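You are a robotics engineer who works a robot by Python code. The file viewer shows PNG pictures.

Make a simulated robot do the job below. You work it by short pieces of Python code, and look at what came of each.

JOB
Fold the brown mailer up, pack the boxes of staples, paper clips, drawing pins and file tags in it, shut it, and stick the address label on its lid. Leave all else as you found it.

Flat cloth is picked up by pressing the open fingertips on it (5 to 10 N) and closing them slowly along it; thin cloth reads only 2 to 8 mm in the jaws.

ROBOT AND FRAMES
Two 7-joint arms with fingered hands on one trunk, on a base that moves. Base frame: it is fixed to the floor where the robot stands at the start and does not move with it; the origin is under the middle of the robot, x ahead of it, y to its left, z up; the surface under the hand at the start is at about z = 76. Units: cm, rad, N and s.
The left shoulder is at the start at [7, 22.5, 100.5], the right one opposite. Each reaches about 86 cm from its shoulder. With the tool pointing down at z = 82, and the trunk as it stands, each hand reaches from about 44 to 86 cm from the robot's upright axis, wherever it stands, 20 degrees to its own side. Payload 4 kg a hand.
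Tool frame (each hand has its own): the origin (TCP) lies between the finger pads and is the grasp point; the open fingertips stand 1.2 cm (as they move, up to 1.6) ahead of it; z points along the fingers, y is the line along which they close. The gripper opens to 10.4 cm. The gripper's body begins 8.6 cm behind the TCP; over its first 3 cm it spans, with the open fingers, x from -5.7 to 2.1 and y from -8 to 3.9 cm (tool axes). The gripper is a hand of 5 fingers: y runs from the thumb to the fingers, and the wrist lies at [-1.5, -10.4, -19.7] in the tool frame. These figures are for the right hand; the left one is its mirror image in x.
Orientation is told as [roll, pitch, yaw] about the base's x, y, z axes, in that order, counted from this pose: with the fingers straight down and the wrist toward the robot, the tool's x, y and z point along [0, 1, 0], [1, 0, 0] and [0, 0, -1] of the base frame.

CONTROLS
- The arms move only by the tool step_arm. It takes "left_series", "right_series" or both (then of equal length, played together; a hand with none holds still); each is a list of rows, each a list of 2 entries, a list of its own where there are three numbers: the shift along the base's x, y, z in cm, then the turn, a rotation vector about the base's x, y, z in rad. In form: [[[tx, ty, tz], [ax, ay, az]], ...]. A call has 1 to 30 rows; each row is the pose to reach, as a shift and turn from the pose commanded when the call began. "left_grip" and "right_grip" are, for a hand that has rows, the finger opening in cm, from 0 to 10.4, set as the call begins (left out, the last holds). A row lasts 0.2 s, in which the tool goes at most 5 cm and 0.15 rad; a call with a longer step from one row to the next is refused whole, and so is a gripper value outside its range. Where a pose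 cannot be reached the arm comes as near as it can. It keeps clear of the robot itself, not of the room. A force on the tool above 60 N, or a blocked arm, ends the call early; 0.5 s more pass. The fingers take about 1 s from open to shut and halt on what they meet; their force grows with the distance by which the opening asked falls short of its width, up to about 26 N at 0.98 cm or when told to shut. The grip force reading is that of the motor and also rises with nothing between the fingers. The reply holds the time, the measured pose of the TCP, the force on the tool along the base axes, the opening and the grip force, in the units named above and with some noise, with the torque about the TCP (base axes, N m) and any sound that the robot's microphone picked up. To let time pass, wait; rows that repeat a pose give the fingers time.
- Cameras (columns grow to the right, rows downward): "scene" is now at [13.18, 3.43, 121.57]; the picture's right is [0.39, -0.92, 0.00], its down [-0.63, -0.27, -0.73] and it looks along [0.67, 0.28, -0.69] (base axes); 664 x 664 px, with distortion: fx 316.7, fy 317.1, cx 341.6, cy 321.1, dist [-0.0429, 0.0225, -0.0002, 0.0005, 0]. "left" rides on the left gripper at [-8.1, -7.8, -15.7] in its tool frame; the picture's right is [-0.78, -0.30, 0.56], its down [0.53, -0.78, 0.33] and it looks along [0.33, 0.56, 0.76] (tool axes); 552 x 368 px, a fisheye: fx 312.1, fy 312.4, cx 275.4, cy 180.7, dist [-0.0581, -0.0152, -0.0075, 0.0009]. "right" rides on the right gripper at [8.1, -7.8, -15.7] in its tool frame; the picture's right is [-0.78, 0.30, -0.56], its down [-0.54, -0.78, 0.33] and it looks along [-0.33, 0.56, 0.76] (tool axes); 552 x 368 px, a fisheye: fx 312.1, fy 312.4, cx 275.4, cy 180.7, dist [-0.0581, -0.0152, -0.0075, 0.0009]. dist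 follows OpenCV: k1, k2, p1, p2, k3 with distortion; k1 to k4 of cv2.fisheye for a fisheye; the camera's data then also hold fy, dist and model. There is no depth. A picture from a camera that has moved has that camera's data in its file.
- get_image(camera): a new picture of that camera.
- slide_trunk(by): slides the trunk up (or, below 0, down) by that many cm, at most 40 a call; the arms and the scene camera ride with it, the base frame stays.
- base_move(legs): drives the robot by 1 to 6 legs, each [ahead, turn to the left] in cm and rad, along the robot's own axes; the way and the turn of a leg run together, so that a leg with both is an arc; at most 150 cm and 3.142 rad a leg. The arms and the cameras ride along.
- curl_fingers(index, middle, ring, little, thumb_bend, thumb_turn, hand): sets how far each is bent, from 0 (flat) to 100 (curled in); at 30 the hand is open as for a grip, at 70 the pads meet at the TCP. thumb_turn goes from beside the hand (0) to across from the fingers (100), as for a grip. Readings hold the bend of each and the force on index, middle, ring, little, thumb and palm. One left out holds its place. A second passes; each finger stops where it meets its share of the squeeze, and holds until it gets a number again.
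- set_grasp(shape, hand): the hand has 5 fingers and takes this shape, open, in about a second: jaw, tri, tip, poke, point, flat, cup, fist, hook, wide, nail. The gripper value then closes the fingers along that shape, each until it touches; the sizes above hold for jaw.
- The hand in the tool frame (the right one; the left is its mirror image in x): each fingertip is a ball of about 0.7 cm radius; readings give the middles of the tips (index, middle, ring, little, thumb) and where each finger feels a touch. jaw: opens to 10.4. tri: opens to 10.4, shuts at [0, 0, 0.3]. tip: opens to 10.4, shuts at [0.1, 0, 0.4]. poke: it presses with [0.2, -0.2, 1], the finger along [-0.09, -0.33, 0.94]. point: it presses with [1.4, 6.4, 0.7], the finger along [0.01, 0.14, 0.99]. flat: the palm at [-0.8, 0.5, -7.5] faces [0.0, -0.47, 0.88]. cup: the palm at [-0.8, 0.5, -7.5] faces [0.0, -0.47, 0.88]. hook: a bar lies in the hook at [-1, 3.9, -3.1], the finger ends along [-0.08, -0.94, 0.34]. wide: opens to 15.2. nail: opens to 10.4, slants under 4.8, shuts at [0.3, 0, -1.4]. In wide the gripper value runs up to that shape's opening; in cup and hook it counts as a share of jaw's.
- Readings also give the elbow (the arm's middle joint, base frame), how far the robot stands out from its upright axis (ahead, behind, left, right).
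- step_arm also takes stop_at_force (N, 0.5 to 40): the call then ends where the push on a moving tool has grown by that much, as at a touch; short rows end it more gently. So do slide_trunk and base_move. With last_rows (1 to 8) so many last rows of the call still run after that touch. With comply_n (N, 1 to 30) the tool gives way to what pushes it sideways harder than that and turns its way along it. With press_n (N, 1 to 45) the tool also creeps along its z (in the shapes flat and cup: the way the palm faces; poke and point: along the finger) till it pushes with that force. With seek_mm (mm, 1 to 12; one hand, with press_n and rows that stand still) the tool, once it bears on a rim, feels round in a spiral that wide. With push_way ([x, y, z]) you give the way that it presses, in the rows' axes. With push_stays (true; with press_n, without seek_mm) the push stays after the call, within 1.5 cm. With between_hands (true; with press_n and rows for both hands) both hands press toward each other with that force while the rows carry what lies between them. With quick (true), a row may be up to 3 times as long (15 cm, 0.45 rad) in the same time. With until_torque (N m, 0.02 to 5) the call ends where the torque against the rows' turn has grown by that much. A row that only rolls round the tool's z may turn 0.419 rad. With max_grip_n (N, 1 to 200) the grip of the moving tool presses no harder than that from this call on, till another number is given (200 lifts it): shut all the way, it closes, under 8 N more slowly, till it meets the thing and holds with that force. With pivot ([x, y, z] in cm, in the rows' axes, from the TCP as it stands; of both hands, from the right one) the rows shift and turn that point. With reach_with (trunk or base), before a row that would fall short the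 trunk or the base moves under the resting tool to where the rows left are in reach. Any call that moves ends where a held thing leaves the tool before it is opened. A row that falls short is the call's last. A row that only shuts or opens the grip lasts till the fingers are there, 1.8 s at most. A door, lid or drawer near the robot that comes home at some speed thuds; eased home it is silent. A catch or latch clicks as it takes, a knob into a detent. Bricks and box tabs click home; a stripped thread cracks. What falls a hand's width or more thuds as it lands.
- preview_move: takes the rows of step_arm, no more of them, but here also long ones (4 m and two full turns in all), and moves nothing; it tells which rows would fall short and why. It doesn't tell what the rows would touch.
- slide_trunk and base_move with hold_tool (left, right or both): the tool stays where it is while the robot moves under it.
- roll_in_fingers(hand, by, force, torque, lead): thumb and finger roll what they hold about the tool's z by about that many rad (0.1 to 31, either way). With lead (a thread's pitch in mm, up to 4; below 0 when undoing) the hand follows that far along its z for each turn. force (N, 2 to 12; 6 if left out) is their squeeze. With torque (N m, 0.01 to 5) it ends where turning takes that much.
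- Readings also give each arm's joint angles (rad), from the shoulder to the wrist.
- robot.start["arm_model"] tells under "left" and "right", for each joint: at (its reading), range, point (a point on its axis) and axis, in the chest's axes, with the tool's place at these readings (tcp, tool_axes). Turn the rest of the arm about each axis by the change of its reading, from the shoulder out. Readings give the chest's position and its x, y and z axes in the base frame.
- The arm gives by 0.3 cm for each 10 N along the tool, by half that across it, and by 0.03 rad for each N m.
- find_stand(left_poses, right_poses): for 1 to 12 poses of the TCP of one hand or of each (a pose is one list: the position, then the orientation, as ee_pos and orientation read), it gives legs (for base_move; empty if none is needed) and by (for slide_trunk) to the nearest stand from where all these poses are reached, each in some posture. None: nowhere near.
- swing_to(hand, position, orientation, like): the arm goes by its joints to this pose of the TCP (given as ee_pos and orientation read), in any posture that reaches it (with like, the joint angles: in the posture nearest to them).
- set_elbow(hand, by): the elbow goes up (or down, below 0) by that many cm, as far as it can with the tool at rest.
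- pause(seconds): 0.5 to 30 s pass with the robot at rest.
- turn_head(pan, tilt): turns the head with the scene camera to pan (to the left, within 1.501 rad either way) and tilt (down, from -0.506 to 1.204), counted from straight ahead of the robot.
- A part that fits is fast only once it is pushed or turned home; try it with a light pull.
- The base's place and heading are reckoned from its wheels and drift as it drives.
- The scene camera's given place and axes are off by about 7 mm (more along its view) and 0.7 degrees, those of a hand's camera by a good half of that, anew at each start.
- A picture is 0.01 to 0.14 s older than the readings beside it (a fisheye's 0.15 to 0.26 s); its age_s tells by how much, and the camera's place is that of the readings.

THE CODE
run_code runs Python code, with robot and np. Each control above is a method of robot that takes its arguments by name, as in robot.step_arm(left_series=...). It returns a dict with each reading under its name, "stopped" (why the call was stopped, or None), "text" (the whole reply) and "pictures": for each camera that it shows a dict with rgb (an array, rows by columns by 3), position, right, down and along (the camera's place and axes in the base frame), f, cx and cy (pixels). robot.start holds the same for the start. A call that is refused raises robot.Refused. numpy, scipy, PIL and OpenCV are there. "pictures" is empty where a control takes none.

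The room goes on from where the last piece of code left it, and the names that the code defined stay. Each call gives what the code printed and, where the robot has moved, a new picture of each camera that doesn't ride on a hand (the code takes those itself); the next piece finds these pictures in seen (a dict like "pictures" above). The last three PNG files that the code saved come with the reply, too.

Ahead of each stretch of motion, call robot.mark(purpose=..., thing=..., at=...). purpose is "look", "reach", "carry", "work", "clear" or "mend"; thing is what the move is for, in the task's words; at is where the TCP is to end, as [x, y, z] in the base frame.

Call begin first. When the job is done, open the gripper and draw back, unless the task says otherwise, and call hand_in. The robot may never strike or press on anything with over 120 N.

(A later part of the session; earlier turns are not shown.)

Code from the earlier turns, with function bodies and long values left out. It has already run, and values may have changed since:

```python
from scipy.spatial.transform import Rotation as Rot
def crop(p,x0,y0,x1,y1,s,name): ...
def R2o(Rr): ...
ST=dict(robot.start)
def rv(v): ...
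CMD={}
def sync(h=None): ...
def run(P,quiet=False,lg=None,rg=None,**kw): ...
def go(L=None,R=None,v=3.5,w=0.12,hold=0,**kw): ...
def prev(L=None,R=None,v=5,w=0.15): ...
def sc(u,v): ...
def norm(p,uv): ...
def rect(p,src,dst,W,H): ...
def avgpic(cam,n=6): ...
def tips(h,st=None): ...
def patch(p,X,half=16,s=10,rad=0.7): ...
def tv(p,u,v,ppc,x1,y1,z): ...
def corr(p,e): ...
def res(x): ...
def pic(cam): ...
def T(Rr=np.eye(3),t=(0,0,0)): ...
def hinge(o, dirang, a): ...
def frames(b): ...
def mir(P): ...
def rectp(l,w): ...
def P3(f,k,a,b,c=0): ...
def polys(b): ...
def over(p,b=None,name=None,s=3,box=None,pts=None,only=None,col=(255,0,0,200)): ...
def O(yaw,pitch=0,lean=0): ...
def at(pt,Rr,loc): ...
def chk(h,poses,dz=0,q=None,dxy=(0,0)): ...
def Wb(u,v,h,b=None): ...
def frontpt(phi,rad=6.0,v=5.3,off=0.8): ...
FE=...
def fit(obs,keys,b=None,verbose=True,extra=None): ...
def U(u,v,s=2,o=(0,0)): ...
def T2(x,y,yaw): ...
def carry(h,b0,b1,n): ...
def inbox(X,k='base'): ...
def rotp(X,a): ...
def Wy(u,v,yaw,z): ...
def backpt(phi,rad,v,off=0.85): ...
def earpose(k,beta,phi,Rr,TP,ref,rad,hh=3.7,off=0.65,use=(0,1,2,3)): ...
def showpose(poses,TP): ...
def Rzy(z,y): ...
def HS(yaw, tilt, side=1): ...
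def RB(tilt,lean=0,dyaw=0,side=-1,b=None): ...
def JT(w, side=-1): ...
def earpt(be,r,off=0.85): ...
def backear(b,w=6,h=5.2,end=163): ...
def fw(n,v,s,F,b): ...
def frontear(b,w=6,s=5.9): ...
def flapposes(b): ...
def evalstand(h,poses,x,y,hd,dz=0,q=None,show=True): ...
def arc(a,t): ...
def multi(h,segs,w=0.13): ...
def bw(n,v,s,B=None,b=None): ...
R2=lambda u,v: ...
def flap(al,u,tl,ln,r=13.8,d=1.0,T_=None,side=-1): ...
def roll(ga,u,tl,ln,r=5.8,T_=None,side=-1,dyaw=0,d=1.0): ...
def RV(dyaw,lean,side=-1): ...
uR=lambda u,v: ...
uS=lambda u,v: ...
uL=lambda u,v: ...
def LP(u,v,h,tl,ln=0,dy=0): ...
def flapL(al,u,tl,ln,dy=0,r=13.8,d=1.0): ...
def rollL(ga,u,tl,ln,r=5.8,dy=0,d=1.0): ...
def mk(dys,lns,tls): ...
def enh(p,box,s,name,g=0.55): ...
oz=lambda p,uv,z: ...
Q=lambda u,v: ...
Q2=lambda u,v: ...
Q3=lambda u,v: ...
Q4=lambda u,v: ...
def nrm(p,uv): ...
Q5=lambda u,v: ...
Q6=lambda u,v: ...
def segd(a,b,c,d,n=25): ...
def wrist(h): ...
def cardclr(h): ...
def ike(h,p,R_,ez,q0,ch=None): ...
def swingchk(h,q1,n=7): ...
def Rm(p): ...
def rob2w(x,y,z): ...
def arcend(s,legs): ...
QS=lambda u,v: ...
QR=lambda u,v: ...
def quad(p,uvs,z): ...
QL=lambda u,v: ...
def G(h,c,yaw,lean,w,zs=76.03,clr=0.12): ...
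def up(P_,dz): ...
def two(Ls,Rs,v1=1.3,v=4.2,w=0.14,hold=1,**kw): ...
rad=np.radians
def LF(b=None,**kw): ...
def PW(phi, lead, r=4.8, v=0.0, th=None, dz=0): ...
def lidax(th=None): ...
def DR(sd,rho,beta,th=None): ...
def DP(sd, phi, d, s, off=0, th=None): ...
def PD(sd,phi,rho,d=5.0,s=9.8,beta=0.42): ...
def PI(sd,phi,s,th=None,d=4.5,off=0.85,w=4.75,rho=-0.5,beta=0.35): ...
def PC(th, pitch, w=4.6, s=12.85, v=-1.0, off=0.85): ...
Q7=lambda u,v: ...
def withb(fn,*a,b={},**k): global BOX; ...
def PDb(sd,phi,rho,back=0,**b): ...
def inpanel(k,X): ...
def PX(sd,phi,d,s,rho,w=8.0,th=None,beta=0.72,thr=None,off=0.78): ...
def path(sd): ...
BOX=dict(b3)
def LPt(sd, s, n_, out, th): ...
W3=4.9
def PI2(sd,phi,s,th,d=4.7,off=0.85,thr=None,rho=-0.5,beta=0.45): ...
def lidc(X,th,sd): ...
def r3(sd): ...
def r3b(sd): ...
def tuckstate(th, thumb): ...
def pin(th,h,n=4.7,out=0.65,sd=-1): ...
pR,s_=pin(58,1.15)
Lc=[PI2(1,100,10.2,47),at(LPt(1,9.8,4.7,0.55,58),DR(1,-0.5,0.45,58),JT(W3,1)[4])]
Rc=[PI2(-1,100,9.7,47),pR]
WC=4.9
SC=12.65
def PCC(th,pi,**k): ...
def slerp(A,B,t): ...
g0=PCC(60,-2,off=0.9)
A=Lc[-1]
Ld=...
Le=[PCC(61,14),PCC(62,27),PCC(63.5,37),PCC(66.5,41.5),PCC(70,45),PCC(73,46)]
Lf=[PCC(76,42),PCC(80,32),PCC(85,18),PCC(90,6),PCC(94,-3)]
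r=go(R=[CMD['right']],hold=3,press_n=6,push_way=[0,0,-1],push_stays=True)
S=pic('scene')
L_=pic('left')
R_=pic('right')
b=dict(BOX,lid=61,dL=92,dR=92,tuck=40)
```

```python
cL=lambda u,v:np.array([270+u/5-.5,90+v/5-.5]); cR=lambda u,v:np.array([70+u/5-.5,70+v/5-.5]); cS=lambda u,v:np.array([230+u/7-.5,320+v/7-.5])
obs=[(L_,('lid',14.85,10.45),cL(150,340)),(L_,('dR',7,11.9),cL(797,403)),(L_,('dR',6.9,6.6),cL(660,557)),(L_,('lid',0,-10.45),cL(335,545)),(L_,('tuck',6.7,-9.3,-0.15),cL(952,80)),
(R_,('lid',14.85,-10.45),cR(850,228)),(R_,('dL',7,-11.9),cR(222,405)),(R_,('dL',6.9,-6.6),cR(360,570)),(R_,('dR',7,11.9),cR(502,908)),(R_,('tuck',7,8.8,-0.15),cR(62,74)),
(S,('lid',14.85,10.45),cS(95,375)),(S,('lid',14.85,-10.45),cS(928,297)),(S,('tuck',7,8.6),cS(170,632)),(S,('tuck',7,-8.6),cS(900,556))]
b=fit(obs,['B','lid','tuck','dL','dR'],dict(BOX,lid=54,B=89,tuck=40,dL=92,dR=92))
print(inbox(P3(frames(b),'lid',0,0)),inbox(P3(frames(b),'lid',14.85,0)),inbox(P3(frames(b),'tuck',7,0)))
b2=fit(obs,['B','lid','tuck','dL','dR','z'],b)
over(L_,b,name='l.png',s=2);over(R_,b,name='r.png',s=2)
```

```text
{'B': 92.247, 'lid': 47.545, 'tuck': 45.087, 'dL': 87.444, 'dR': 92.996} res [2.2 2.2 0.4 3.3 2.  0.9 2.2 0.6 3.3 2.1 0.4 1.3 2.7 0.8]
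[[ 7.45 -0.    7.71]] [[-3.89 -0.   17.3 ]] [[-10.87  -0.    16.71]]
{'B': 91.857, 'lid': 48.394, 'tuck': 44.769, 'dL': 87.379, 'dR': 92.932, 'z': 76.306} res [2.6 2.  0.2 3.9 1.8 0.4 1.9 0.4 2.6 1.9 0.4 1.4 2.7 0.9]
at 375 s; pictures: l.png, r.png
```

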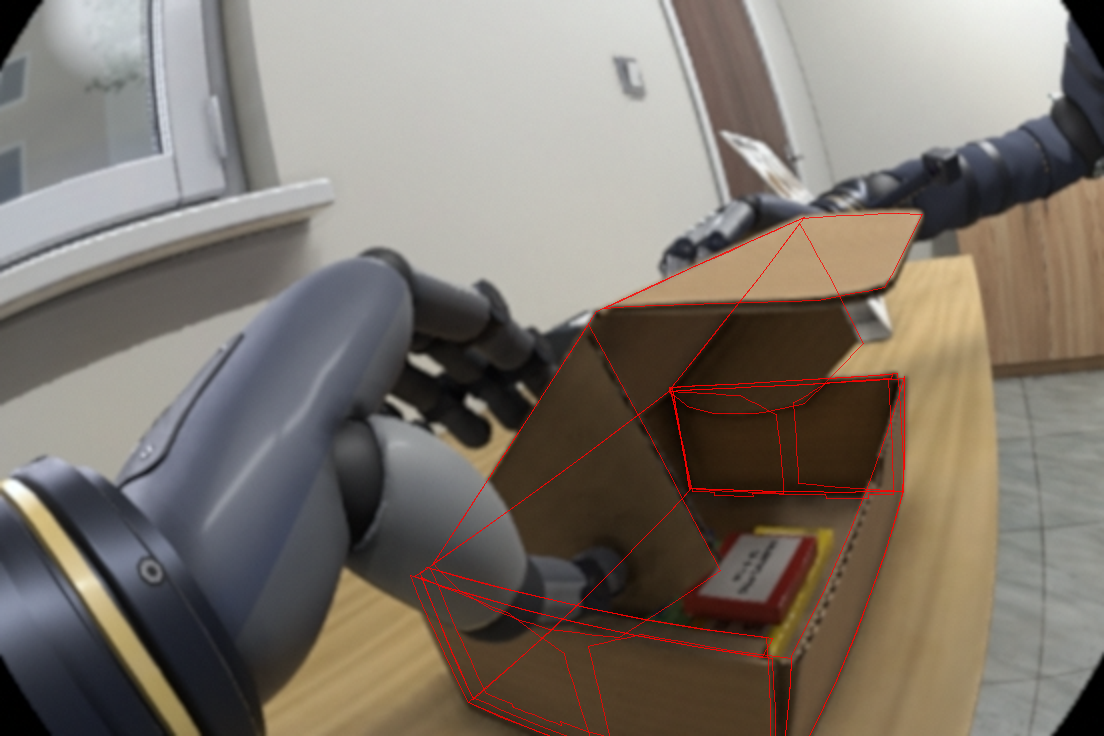

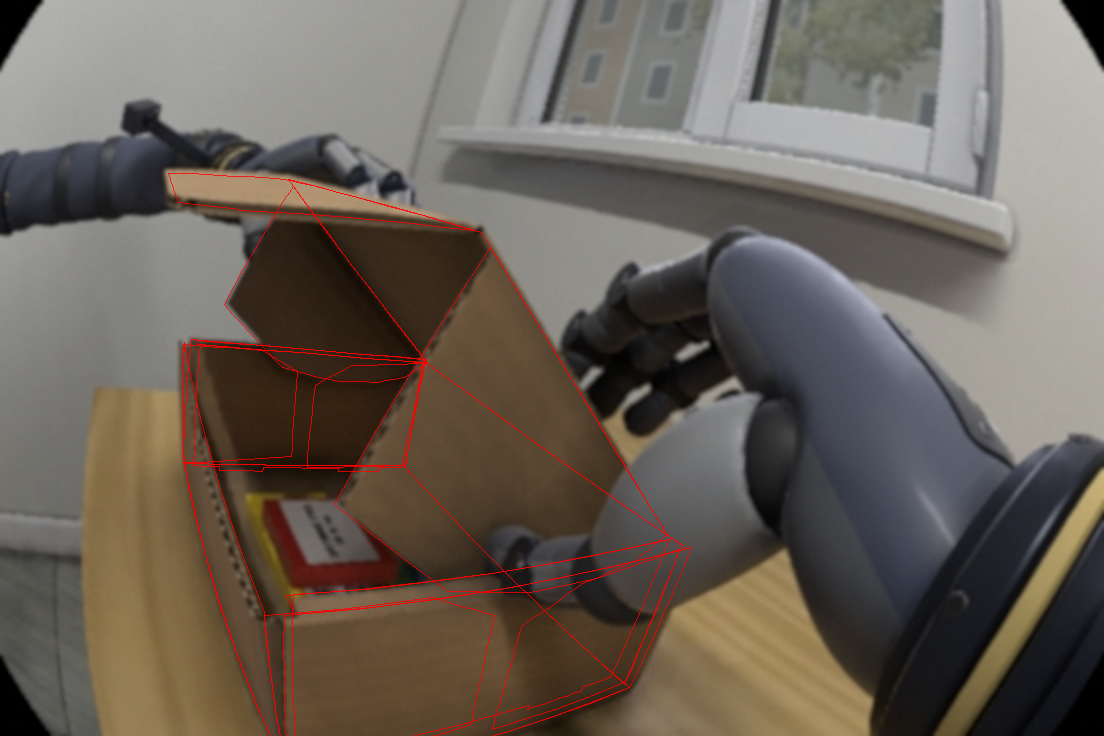

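```python
BOX.update(B=91.3,lid=48.6,tuck=45,dL=90,dR=91)
def PA(ab,pi,**k): return PC(ab-1.3,pi,w=WC,s=k.pop('s',SC),v=k.pop('v',-0.5),**k)
seq=[(50,-8),(52.5,7),(54.5,21),(56.5,34),(59.5,44),(63,49),(66.5,51),(70,48),(74,38),(79,24),(84,11),(89,0)]
for ab,pi in seq:
    p,Rr=PA(ab,pi); th=ab-1.3; TP=JT(WC,1)@Rr.T+p; phi,r_=tuckstate(th,TP[4]); tip=inbox(P3(LF(lid=th,tuck=phi),'tuck',7,0))[0]; tb=inbox(TP[4])[0]
    print(ab,pi,'phi',round(phi),'r',round(r_,1),'tip',tip[[0,2]],'thumb',tb[[0,2]],'clr',round(np.hypot(tb[0]+8.27,tb[2]-7.7),1),'wr',(p+Rr@[1.5,-10.4,-19.7]).round(0))
g0=PA(50,-8,off=1.0); A=CMD['left']
Ld=[(A[0]+[0.3,2.0,2.0],A[1]),(A[0]+[-0.8,2.4,9.0],slerp(A[1],g0[1],0.3)),(g0[0]+[0,5,5.0],slerp(A[1],g0[1],0.72)),up(g0,2.0),g0]
Le=[PA(*x) for x in seq[1:7]]; Lf=[PA(*x) for x in seq[7:]]
for P_ in Ld:
    TP=JT(W3,1)@P_[1].T+P_[0]; print(inbox(TP).round(1).tolist(),(P_[0]+P_[1]@[1.5,-10.4,-19.7]).round(0))
prev(Ld+Le+Lf); chk('left',Ld+Le+Lf)
```

```text
50 -8 phi 51 r 3.9 tip [-10.68  15.98] thumb [-7.76 17.39] clr 9.7 wr [ 42.  40. 115.]
52.5 7 phi 69 r 4.1 tip [-10.18  13.12] thumb [-8.15 15.35] clr 7.7 wr [ 37.  40. 111.]
54.5 21 phi 85 r 4.5 tip [-9.1  11.05] thumb [-8.07 13.53] clr 5.8 wr [ 32.  40. 106.]
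56.5 34 phi 97 r 4.8 tip [-7.88  9.62] thumb [-7.7  11.93] clr 4.3 wr [ 29.  40. 101.]
59.5 44 phi 105 r 5.1 tip [-7.08  8.51] thumb [-7.4  10.54] clr 3.0 wr [28. 40. 96.]
63 49 phi 107 r 5.2 tip [-6.92  7.57] thumb [-7.43  9.51] clr 2.0 wr [27. 40. 93.]
66.5 51 phi 105 r 5.1 tip [-7.07  6.72] thumb [-7.64  8.7 ] clr 1.2 wr [27. 40. 92.]
70 48 phi 98 r 4.9 tip [-7.83  5.95] thumb [-8.22  8.21] clr 0.5 wr [26. 40. 92.]
74 38 phi 81 r 4.4 tip [-9.61  5.44] thumb [-9.29  8.19] clr 1.1 wr [27. 40. 96.]
79 24 phi 55 r 3.9 tip [-12.03   5.68] thumb [-10.4    8.44] clr 2.3 wr [ 29.  40. 100.]
84 11 phi 27 r 3.8 tip [-13.74   6.79] thumb [-11.06   8.71] clr 3.0 wr [ 32.  40. 103.]
89 0 phi 1 r 4.0 tip [-14.27   7.95] thumb [-11.31   8.81] clr 3.2 wr [ 36.  40. 105.]
[[0.9, 9.7, 16.4], [2.4, 10.5, 15.8], [3.7, 11.2, 15.5], [4.9, 13.2, 15.9], [-1.9, 13.0, 11.8]] [48. 73. 95.]
[[0.7, 10.1, 22.6], [1.8, 11.3, 21.9], [2.8, 12.5, 21.6], [3.6, 14.5, 22.4], [-3.7, 13.4, 19.6]] [ 43.  69. 108.]
[[-1.6, 2.8, 22.4], [-1.2, 4.5, 22.1], [-0.7, 6.0, 22.0], [-0.3, 7.8, 23.4], [-7.5, 4.9, 21.8]] [ 40.  52. 117.]
[[-1.5, -1.4, 18.6], [-1.5, 0.4, 18.6], [-1.3, 2.0, 18.9], [-1.1, 3.5, 20.6], [-7.7, -0.8, 19.5]] [ 42.  40. 117.]
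[[-1.5, -1.4, 16.6], [-1.5, 0.4, 16.6], [-1.3, 2.0, 16.9], [-1.1, 3.5, 18.6], [-7.7, -0.8, 17.5]] [ 42.  40. 115.]
every row is in reach
left fingertips at the last pose, as now bent (base frame): [[49.2, 38.4, 84.9], [49.3, 40.1, 85.0], [49.3, 41.7, 85.3], [49.5, 43.2, 86.6], [42.8, 39.0, 85.1]]
l [54.  51.6 90.5] err 0.0 0.00 q [ 0.14  0.43 -0.01  1.71  1.81 -1.13 -0.86] margin 0.80 elb [18. 74. 88.] wr [48. 73. 95.]
l [52.9 52.  97.5] err 0.0 0.00 q [ 0.22  0.69 -0.12  2.13  1.3  -1.01  0.02] margin 0.38 elb [19. 81. 93.] wr [ 43.  69. 108.]
l [49.9 44.  98.7] err 0.0 0.00 q [ 0.9   0.64 -0.87  2.31  0.74 -1.59  1.08] margin 0.20 elb [ 34.  79. 102.] wr [ 40.  52. 117.]
l [49.9 39.  95.7] err 0.0 0.00 q [ 1.58  0.4  -1.62  2.05  1.06 -1.57  1.66] margin 0.44 elb [ 43.  72. 118.] wr [ 42.  40. 117.]
l [49.9 39.  93.7] err 0.0 0.00 q [ 1.64  0.39 -1.74  2.04  1.06 -1.47  1.72] margin 0.47 elb [ 43.  71. 120.] wr [ 42.  40. 115.]
l [49.3 39.  92.3] err 0.0 0.00 q [ 1.58  0.35 -1.83  2.19  0.7  -1.61  1.93] margin 0.32 elb [ 43.  70. 118.] wr [ 36.  40. 111.]
l [49.1 39.  91.2] err 0.0 0.00 q [ 1.47  0.3  -1.93  2.25  0.34 -1.8   2.02] margin 0.21 elb [ 43.  68. 114.] wr [ 32.  40. 106.]
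l [49.  39.  90.2] err 0.0 0.00 q [ 0.8   0.38 -1.56  2.23 -0.45 -1.83  1.44] margin 0.18 elb [34. 71. 96.] wr [ 29.  40. 101.]
l [48.9 39.  89.2] err 0.0 0.00 q [ 0.15  0.28 -1.11  2.16 -1.   -1.32  1.11] margin 0.35 elb [17. 68. 86.] wr [28. 40. 96.]
l [48.7 39.  88.4] err 0.0 0.00 q [ 0.01  0.25 -1.03  2.11 -1.19 -1.15  1.18] margin 0.41 elb [13. 67. 85.] wr [27. 40. 93.]
l [48.4 39.  87.6] err 0.0 0.00 q [-0.03  0.24 -1.01  2.08 -1.28 -1.1   1.24] margin 0.44 elb [12. 67. 85.] wr [26. 40. 92.]
l [47.9 39.  87. ] err 0.0 0.00 q [-0.05  0.23 -1.    2.09 -1.22 -1.1   1.18] margin 0.42 elb [11. 66. 85.] wr [26. 40. 92.]
l [47.3 39.  86.6] err 0.0 0.00 q [-0.05  0.18 -0.95  2.17 -1.   -1.19  0.97] margin 0.35 elb [11. 65. 85.] wr [27. 40. 96.]
l [46.7 39.  86.3] err 0.0 0.00 q [-0.02  0.07 -0.86  2.22 -0.73 -1.38  0.73] margin 0.29 elb [12. 61. 85.] wr [ 29.  40. 100.]
l [46.3 39.  85.9] err 0.0 0.00 q [ 0.04 -0.04 -0.76  2.21 -0.54 -1.59  0.57] margin 0.30 elb [14. 58. 85.] wr [ 32.  40. 103.]
l [46.2 39.  85.4] err 0.0 0.00 q [ 0.11 -0.13 -0.66  2.15 -0.42 -1.77  0.47] margin 0.24 elb [17. 55. 86.] wr [ 36.  40. 105.]
at 375 s; pictures: scene
```

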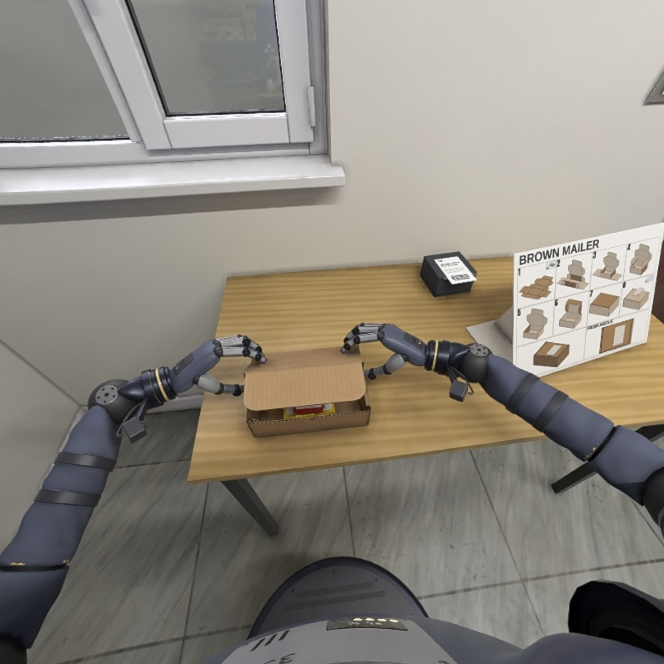

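```python
def PA(ab,pi,s=12.75,v=-1.0,off=0.85,yw=-0.25):
    R_=rv([0,-rad(pi),0])@O(BOX['yaw']+yw,0); return at(P3(LF(lid=ab-1.3),'lid',s,v,-off),R_,JT(WC,1)[0])
print(np.allclose(rv([0,-0.3,0])@O(0,0),O(0,0.3)))
seq=[(50,0),(53,12),(55,24),(57,35),(60,44.5),(63,49.5),(66.3,51),(68.5,44),(72,34),(78,22),(84,10),(89,0)]
for ab,pi in seq:
    p,Rr=PA(ab,pi); th=ab-1.3; TP=JT(WC,1)@Rr.T+p; phi,r_=tuckstate(th,TP[4]); tip=inbox(P3(LF(lid=th,tuck=phi),'tuck',7,0))[0]; tb=inbox(TP[4])[0]
    print(ab,pi,'phi',round(phi),'r',round(r_,1),'tip',tip[[0,2]],'thumb',tb,'clr',round(np.hypot(tb[0]+8.27,tb[2]-7.7),1),'n',lidc(TP[:4],th,1)[:,1],'wr',(p+Rr@[1.5,-10.4,-19.7]).round(0))
g0=PA(50,0,off=0.9); A=CMD['left']
Ld=[(A[0]+[0.3,2.0,2.0],A[1]),(A[0]+[-0.8,2.2,8.6],slerp(A[1],g0[1],0.3)),(g0[0]+[0,5,5.0],slerp(A[1],g0[1],0.75)),up(g0,2.0),g0]
Le=[PA(*x) for x in seq[1:7]]; Lf=[PA(*x) for x in seq[7:]]
for P_ in Ld:
    TP=JT(W3,1)@P_[1].T+P_[0]; print(inbox(TP).round(1).tolist(),(P_[0]+P_[1]@[1.5,-10.4,-19.7]).round(0))
prev(Ld+Le+Lf); q=chk('left',Ld+Le+Lf)
```

```text
True
50 0 phi 63 r 3.7 tip [-10.26  14.56] thumb [-7.55  1.13 16.61] clr 8.9 n [-0.8 -1.2 -1.7 -3.3] wr [ 40.  44. 113.]
53 12 phi 75 r 3.9 tip [-9.77 12.31] thumb [-7.88  1.13 14.89] clr 7.2 n [-0.9 -1.2 -1.8 -3.2] wr [ 36.  44. 109.]
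55 24 phi 88 r 4.2 tip [-8.79 10.63] thumb [-7.8   1.13 13.37] clr 5.7 n [-0.9 -1.3 -1.8 -3. ] wr [ 32.  44. 105.]
57 35 phi 99 r 4.5 tip [-7.76  9.43] thumb [-7.52  1.13 12.03] clr 4.4 n [-0.8 -1.3 -1.8 -2.8] wr [ 30.  44. 101.]
60 44.5 phi 106 r 4.8 tip [-7.01  8.36] thumb [-7.29  1.12 10.72] clr 3.2 n [-0.9 -1.3 -1.8 -2.6] wr [28. 44. 97.]
63 49.5 phi 108 r 4.9 tip [-6.78  7.55] thumb [-7.27  1.12  9.8 ] clr 2.3 n [-0.8 -1.3 -1.8 -2.6] wr [27. 44. 94.]
66.3 51 phi 106 r 4.8 tip [-6.97  6.75] thumb [-7.51  1.12  9.06] clr 1.6 n [-0.9 -1.3 -1.8 -2.6] wr [27. 44. 93.]
68.5 44 phi 96 r 4.4 tip [-8.13  6.42] thumb [-8.26  1.12  9.11] clr 1.4 n [-0.9 -1.3 -1.8 -2.9] wr [27. 44. 95.]
72 34 phi 79 r 4.0 tip [-9.9   6.16] thumb [-9.21  1.13  9.2 ] clr 1.8 n [-0.9 -1.2 -1.8 -3.1] wr [28. 44. 98.]
78 22 phi 54 r 3.6 tip [-12.17   6.15] thumb [-10.22   1.13   9.03] clr 2.4 n [-0.8 -1.1 -1.7 -3.3] wr [ 30.  44. 101.]
84 10 phi 25 r 3.6 tip [-13.82   7.  ] thumb [-10.84   1.13   8.92] clr 2.8 n [-0.9 -1.  -1.5 -3.2] wr [ 33.  44. 104.]
89 0 phi 1 r 3.8 tip [-14.27   8.  ] thumb [-11.07   1.13   8.84] clr 3.0 n [-0.8 -0.9 -1.2 -2.9] wr [ 37.  44. 105.]
[[0.9, 9.7, 16.4], [2.4, 10.5, 15.8], [3.7, 11.2, 15.5], [4.9, 13.2, 15.9], [-1.9, 13.0, 11.8]] [48. 73. 95.]
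[[0.4, 9.8, 22.3], [1.7, 10.9, 21.7], [2.8, 12.0, 21.5], [3.6, 14.0, 22.3], [-3.6, 13.4, 19.0]] [ 44.  70. 107.]
[[-1.9, 3.5, 22.2], [-1.1, 5.1, 22.0], [-0.4, 6.5, 22.1], [0.1, 8.3, 23.5], [-7.3, 6.5, 21.1]] [ 39.  55. 115.]
[[-1.6, -1.0, 18.6], [-1.2, 0.7, 18.7], [-0.7, 2.2, 19.0], [-0.3, 3.7, 20.6], [-7.5, 1.1, 18.6]] [ 40.  44. 115.]
[[-1.6, -1.0, 16.6], [-1.2, 0.7, 16.7], [-0.7, 2.2, 17.0], [-0.3, 3.7, 18.6], [-7.5, 1.1, 16.6]] [ 40.  44. 113.]
every row is in reach
left fingertips at the last pose, as now bent (base frame): [[49.1, 38.7, 85.0], [49.6, 40.3, 85.1], [50.0, 41.9, 85.4], [50.6, 43.3, 86.7], [43.1, 41.0, 85.2]]
l [54.  51.6 90.5] err 0.0 0.00 q [ 0.14  0.43 -0.01  1.71  1.81 -1.13 -0.86] margin 0.80 elb [18. 74. 88.] wr [48. 73. 95.]
l [52.9 51.8 97.1] err 0.0 0.00 q [ 0.2   0.66 -0.1   2.1   1.37 -1.   -0.14] margin 0.41 elb [19. 81. 92.] wr [ 44.  70. 107.]
l [49.9 45.1 98.3] err 0.0 0.00 q [ 0.73  0.65 -0.72  2.35  0.71 -1.49  0.81] margin 0.17 elb [31. 79. 99.] wr [ 39.  55. 115.]
l [49.9 40.1 95.3] err 0.0 0.00 q [ 1.32  0.51 -1.41  2.18  0.77 -1.59  1.34] margin 0.33 elb [ 40.  75. 111.] wr [ 40.  44. 115.]
l [49.9 40.1 93.3] err 0.0 0.00 q [ 1.45  0.52 -1.62  2.17  0.78 -1.45  1.46] margin 0.34 elb [ 41.  75. 114.] wr [ 40.  44. 113.]
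l [49.4 40.1 92.1] err 0.0 0.00 q [ 1.37  0.51 -1.69  2.28  0.44 -1.56  1.56] margin 0.24 elb [ 41.  75. 112.] wr [ 36.  44. 109.]
l [49.2 40.1 91.2] err 0.0 0.00 q [ 1.11  0.5  -1.65  2.32  0.02 -1.67  1.45] margin 0.19 elb [ 38.  75. 104.] wr [ 32.  44. 105.]
l [49.1 40.1 90.3] err 0.0 0.00 q [ 0.59  0.49 -1.35  2.3  -0.49 -1.53  1.09] margin 0.21 elb [29. 74. 93.] wr [ 30.  44. 101.]
l [48.9 40.1 89.3] err 0.0 0.00 q [ 0.23  0.43 -1.14  2.24 -0.85 -1.24  0.97] margin 0.27 elb [19. 73. 88.] wr [28. 44. 97.]
l [48.7 40.1 88.6] err 0.0 0.00 q [ 0.08  0.4  -1.06  2.19 -1.04 -1.07  1.  ] margin 0.33 elb [15. 72. 87.] wr [27. 44. 94.]
l [48.4 40.1 87.9] err 0.0 0.00 q [ 0.02  0.38 -1.02  2.16 -1.12 -1.01  1.03] margin 0.35 elb [13. 71. 86.] wr [27. 44. 93.]
l [48.  40.1 87.7] err 0.0 0.00 q [ 0.01  0.34 -0.97  2.22 -0.93 -1.06  0.87] margin 0.29 elb [13. 70. 86.] wr [27. 44. 95.]
l [47.4 40.1 87.4] err 0.0 0.00 q [ 0.02  0.28 -0.91  2.28 -0.68 -1.19  0.68] margin 0.24 elb [13. 68. 86.] wr [28. 44. 98.]
l [46.8 40.1 86.7] err 0.0 0.00 q [ 0.06  0.19 -0.82  2.3  -0.45 -1.37  0.52] margin 0.22 elb [15. 65. 85.] wr [ 30.  44. 101.]
l [46.4 40.1 86. ] err 0.0 0.00 q [ 0.12  0.11 -0.73  2.27 -0.25 -1.58  0.43] margin 0.25 elb [17. 63. 85.] wr [ 33.  44. 104.]
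l [46.3 40.1 85.4] err 0.0 0.00 q [ 0.23  0.1  -0.69  2.2  -0.07 -1.74  0.46] margin 0.27 elb [21. 63. 86.] wr [ 37.  44. 105.]
at 375 s; pictures: scene
```

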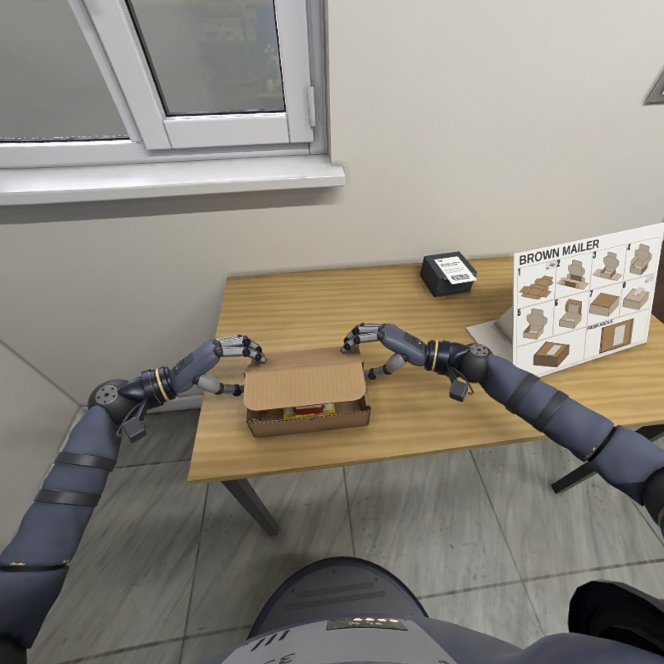

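```python
robot.mark(purpose='reach',thing='mailer tuck flap',at=g0[0].round(1).tolist())
r=run(multi('left',[(Ld[:1],1.6),(Ld[1:4],3.8),(Ld[4:],1.2)],w=0.14))
robot.mark(purpose='work',thing='mailer tuck flap',at=Le[3][0].round(1).tolist())
r=go(Le[:4],v=1.2,w=0.09)
print(inbox(tips('left')).round(1).tolist(),ST['left_touch'],ST['right_ft_force'],ST['right_finger forces'],ST['left_elbow'])
S=pic('scene'); L_=pic('left');R_=pic('right')
b=dict(BOX,lid=58.7,tuck=106)
over(S,b,name='s.png',s=5,box=(185,240,420,480))
over(L_,b,name='l.png',s=2);over(R_,b,name='r.png',s=2)
```

```text
t=378.6 stopped=None
 l p=[49.74, 40.04, 93.33] o=[0.002, 0.003, -0.246] F=[0.1, -0.7, 1.9] T=[0.06, 0.05, 0.0] w=4.87 ff=[0.0, 0.0, 0.1, 0.0, 1.8, 0.0] q=[0.77, 0.32, -0.93, 2.18, 0.4, -1.86, 0.9]
 ! left joints allow a turn about the tool's z of: [4.189, -1.745]
t=381.4 stopped=None
 l p=[48.57, 40.09, 89.41] o=[0.241, -0.742, -0.345] F=[-2.8, 1.4, 2.1] T=[0.06, 0.1, 0.02] w=4.77 ff=[0.0, 0.0, 0.0, 0.0, 4.0, 0.0] q=[0.54, 0.51, -1.45, 2.25, -0.77, -1.47, 1.17]
 ! left joints allow a turn about the tool's z of: [4.014, -1.396]
[[-3.4, -1.0, 15.0], [-3.1, 0.7, 15.3], [-3.0, 2.2, 15.7], [-3.5, 3.5, 17.1], [-7.7, 1.3, 10.9]] [None, None, None, None, [0.51, -3.32, 1.08]] [1.6, -1.0, 6.1] [0.0, 0.1, 0.0, 0.0, 9.6, 0.1] [27.06, 74.73, 92.38]
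at 381 s; pictures: scene, s.png, l.png, r.png
```

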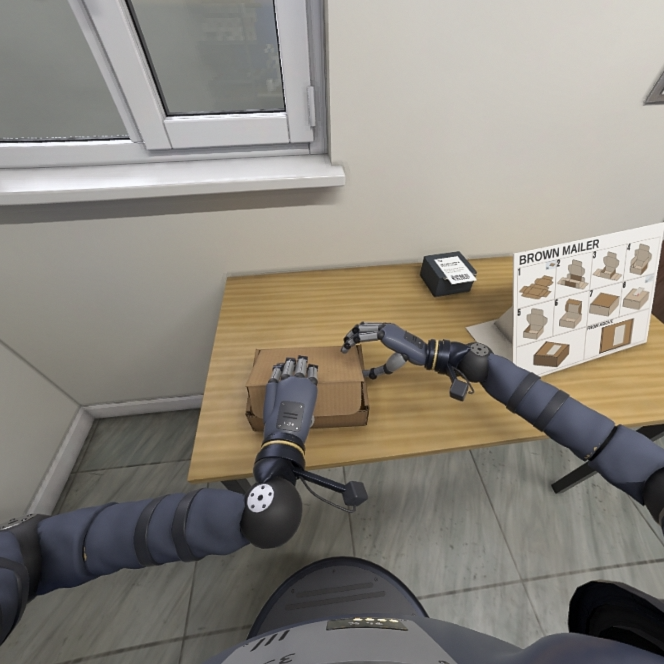

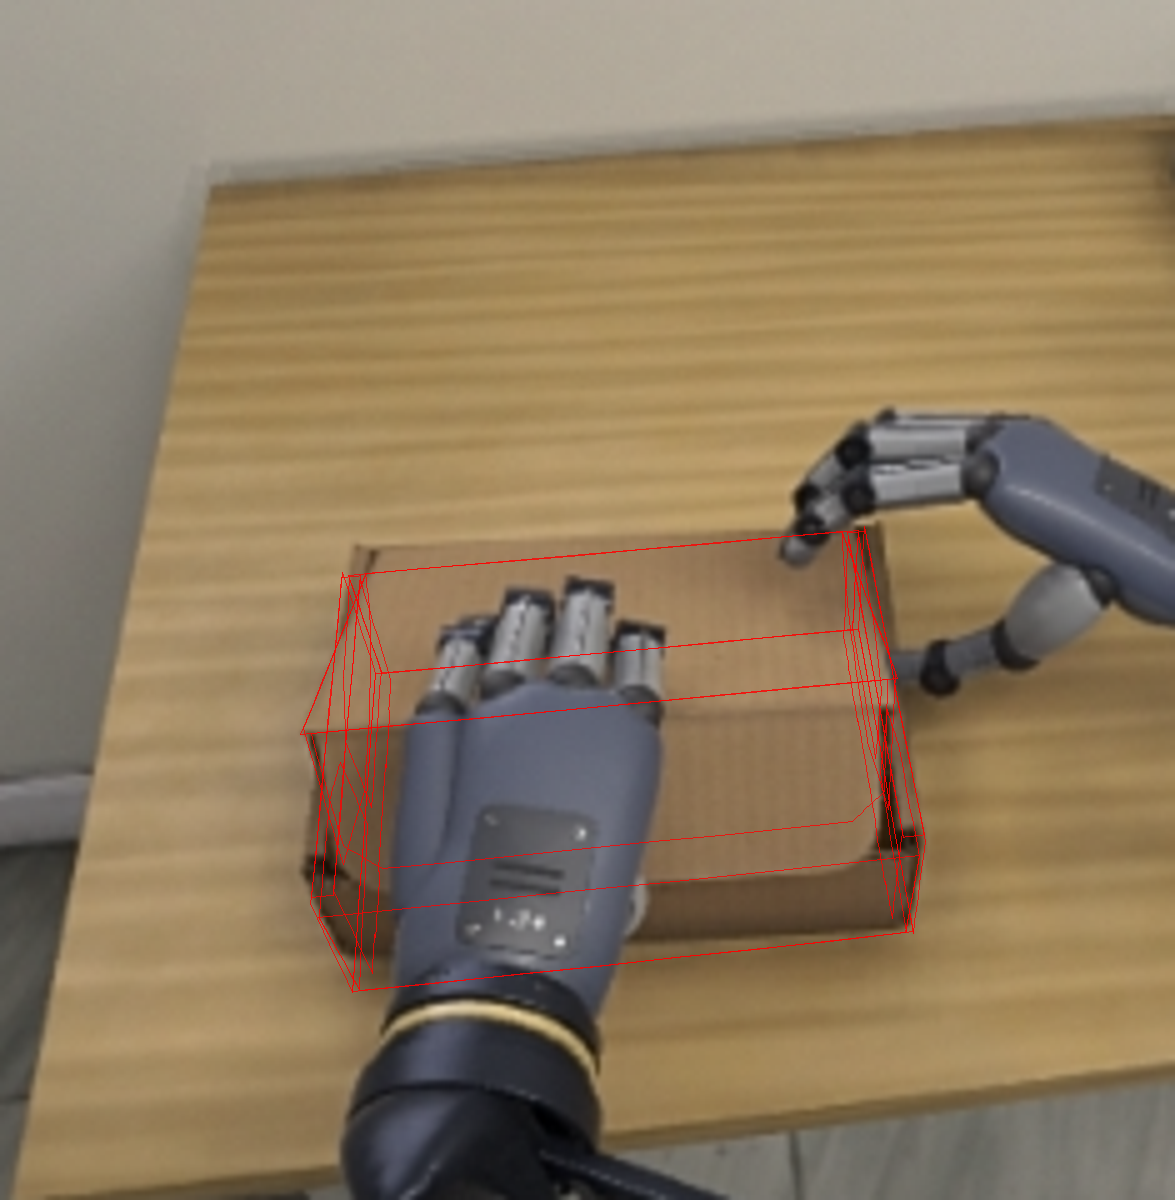

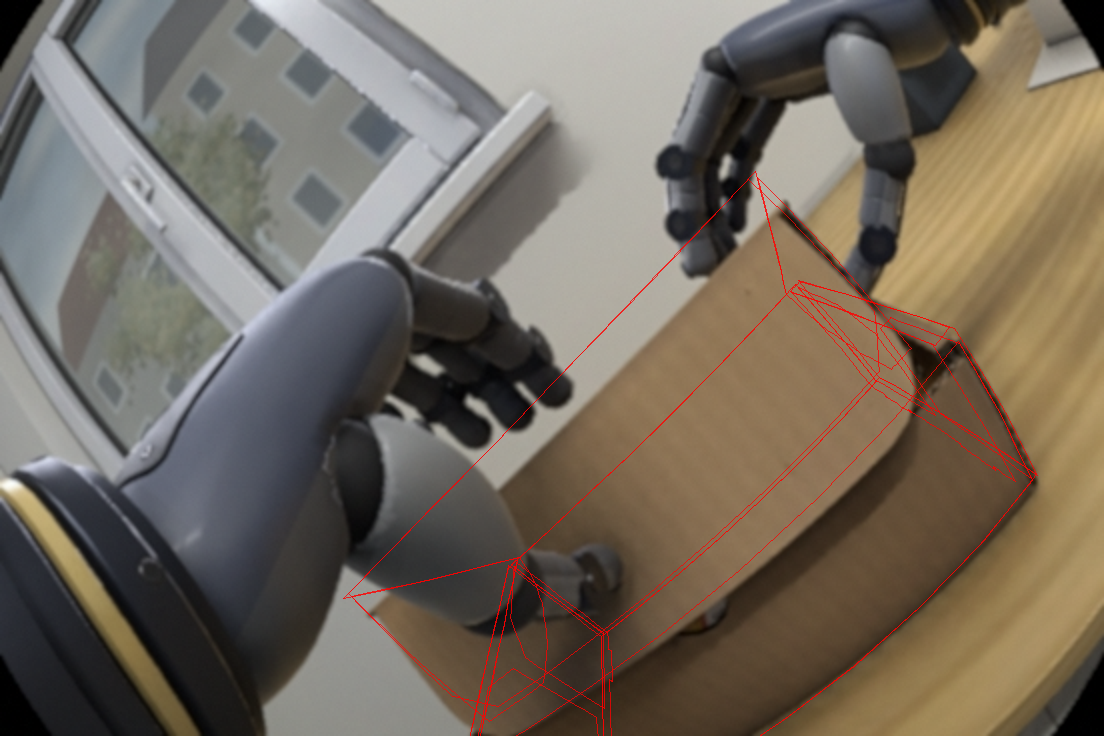

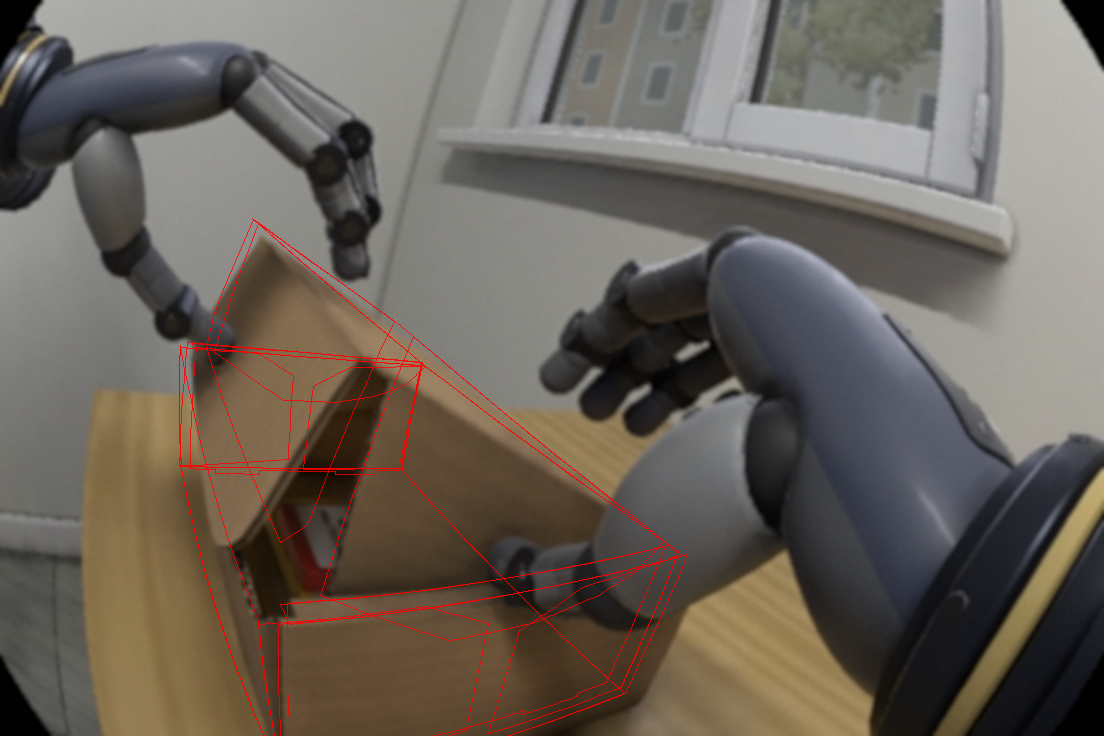

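```python
S=avgpic('scene'); L_=avgpic('left');R_=avgpic('right')
crop(L_,320,80,540,300,5,'l.png'); crop(R_,60,100,280,368,4,'r.png'); crop(S,230,320,390,450,7,'s.png')
```

```text
at 381 s; pictures: l.png, r.png, s.png
```

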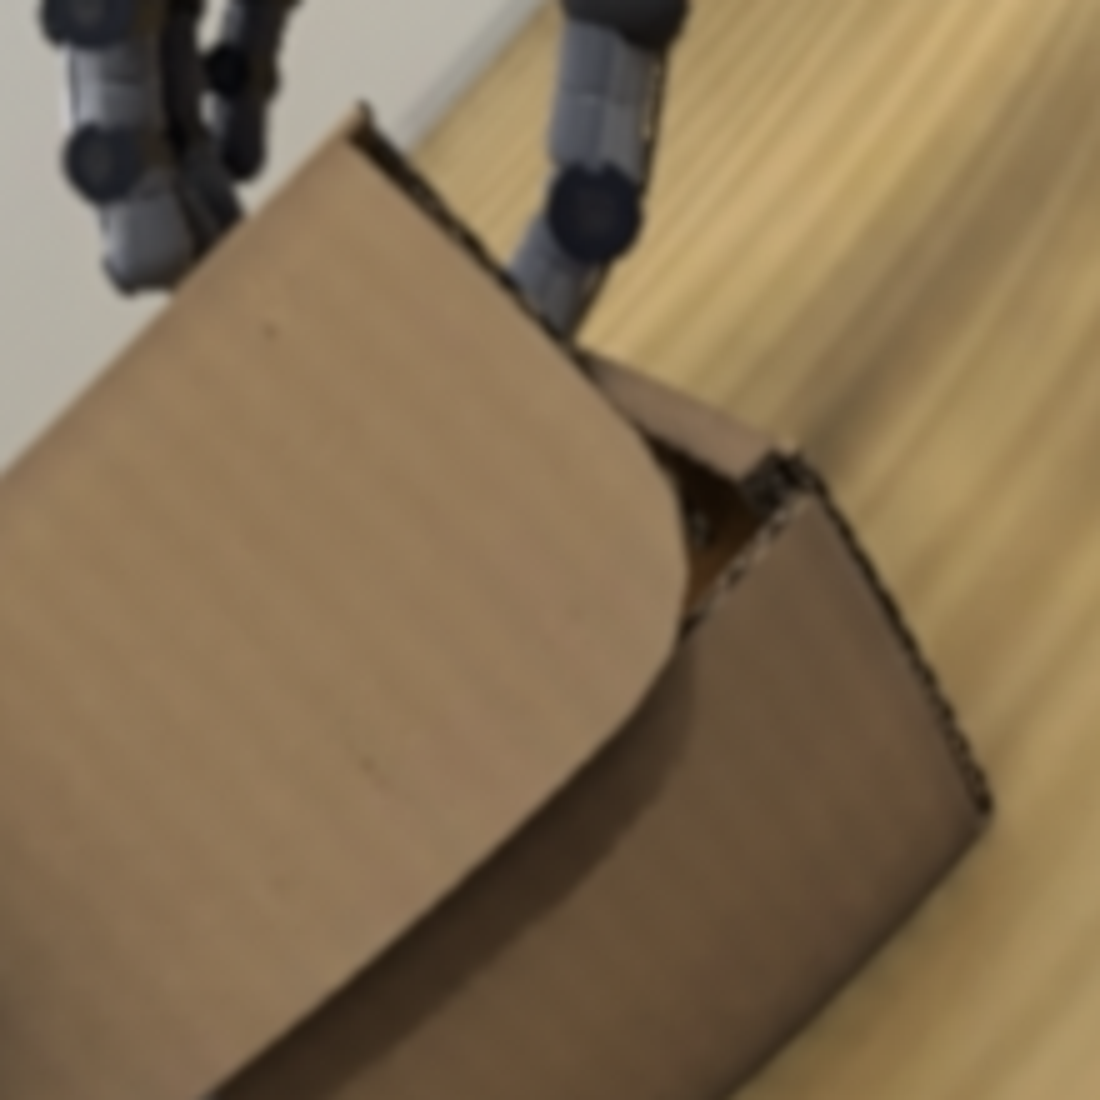

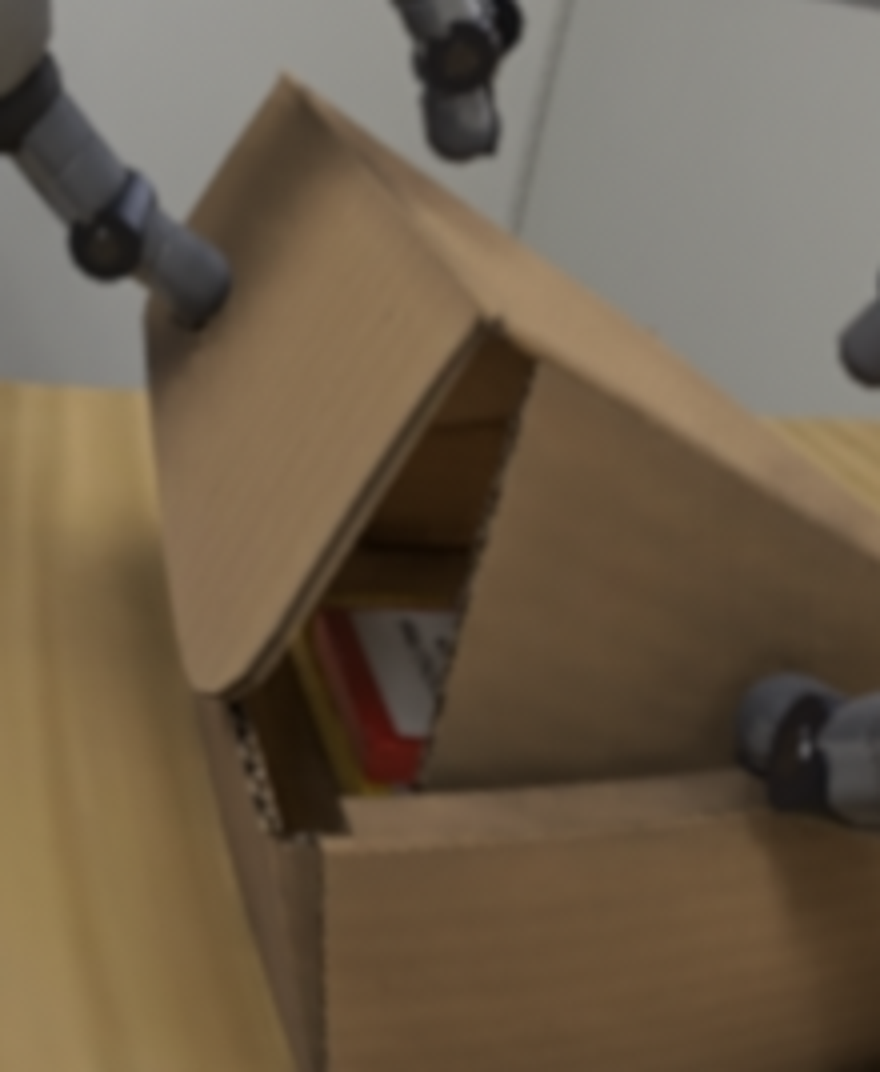

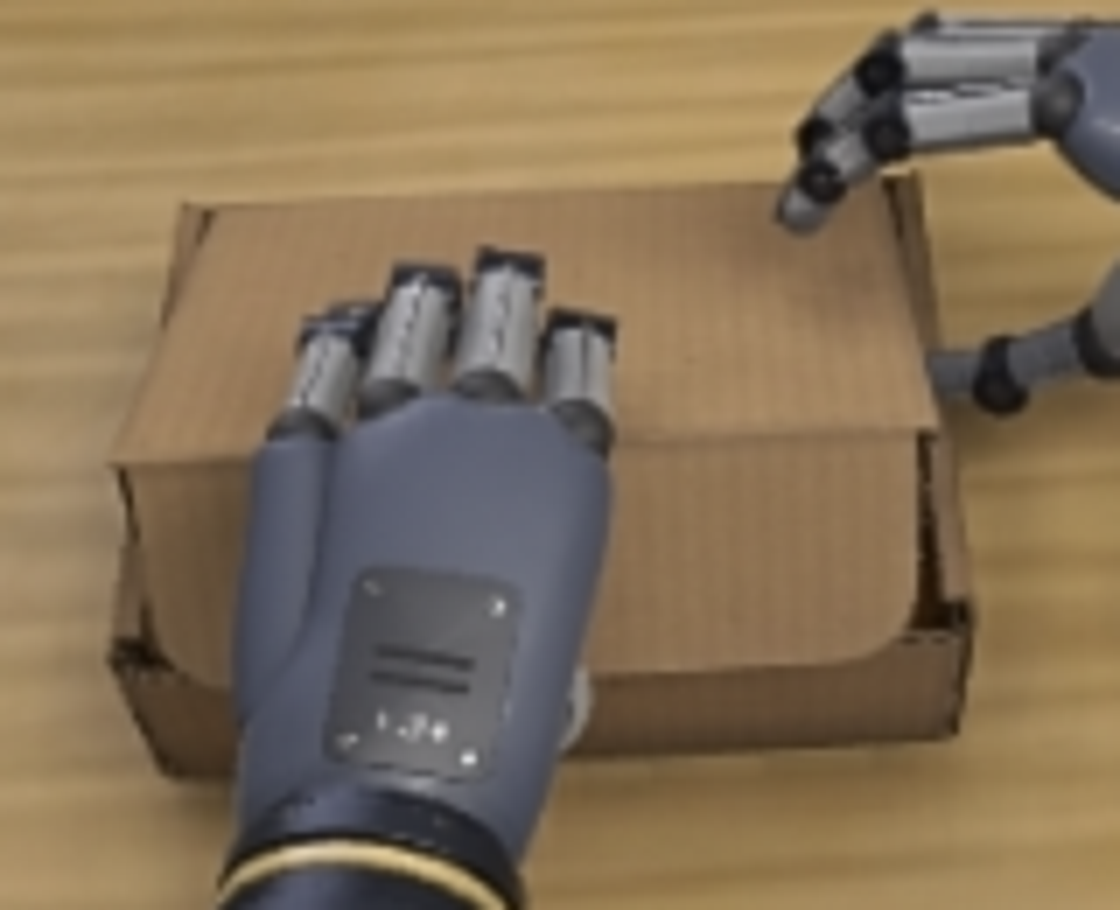

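```python
print({k:FE[k] for k in ['sLB','sLF','sRB','sRF','fl','fr','Ftl','Ftr']})
cL=lambda u,v:np.array([320+u/5-.5,80+v/5-.5]); cR=lambda u,v:np.array([60+u/4-.5,100+v/4-.5])
obs=[(S,'sLB',cS(183,204)),(S,'sRB',cS(917,174)),(S,'sLF',cS(112,648)),(S,'sRF',cS(972,600)),(S,'fl',cS(163,775)),(S,'fr',cS(957,738)),
(S,('lid',14.85,10.5),cS(112,466)),(S,('lid',14.85,-10.5),cS(936,431)),(S,('tuck',7,-8),cS(830,663)),
(L_,('lid',14.85,-10.5),cL(362,108)),(L_,'sRF',cL(785,447)),(L_,'fr',cL(988,812)),(L_,('F',7.7,11.3),cL(810,487)),(L_,('tuck',7,-8,-0.15),cL(628,722)),(L_,('lid',14.85,10.5),np.array([369/2-.5,613/2-.5])),
(R_,('lid',14.85,-10.3),cR(492,322)),(R_,('lid',14.85,10.3),cR(285,74)),(R_,('tuck',7,-8.3,-0.15),cR(192,682)),(R_,'sRF',cR(327,847))]
b=fit(obs,['x','y','yaw','B','F','lid','tuck'],dict(BOX,lid=68,B=88,tuck=85,yaw=-0.06,x=55))
f=frames(b); ib=lambda X:(np.linalg.inv(f['base'])@np.r_[X,1])[:3].round(2)
print('hinge',ib(P3(f,'lid',0,0)),'end',ib(P3(f,'lid',14.85,0)),'tip',ib(P3(f,'tuck',7,0)),'wall',ib(P3(f,'F',7.7,0)),'thumb',ib(tips('left')[4]),'index',ib(tips('left')[0]),'R',ib(tips('right')[4]))
over(S,b,name='s.png',s=5,box=(185,240,420,480))
over(L_,b,name='l.png',s=2);over(R_,b,name='r.png',s=2)
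```

```text
{'sLB': ('base', 4.1, 10.95), 'sLF': ('base', -4.05, 10.95), 'sRB': ('base', 4.1, -10.95), 'sRF': ('base', -4.05, -10.95), 'fl': ('base', -7.75, 11.37), 'fr': ('base', -7.75, -11.37), 'Ftl': ('F', 7.6, -11.2), 'Ftr': ('F', 7.6, 11.2)}
{'x': 55.31, 'y': 39.651, 'yaw': -0.061, 'B': 92.966, 'F': 78.848, 'lid': 62.001, 'tuck': 89.899} res [32.5 32.8 13.2  7.7  1.7  1.9  0.7  0.5  1.2  2.  57.8  5.1  0.8  7.7
  1.8  2.3  2.   0.5 64.7]
hinge [7.35 0.   7.71] end [-6.1   0.   13.99] tip [-9.08  0.    7.66] wall [-9.24  0.    7.55] thumb [-8.74  0.85 10.91] index [-4.33 -1.16 14.95] R [ -1.1  -11.25   8.81]
at 381 s; pictures: s.png, l.png, r.png
```

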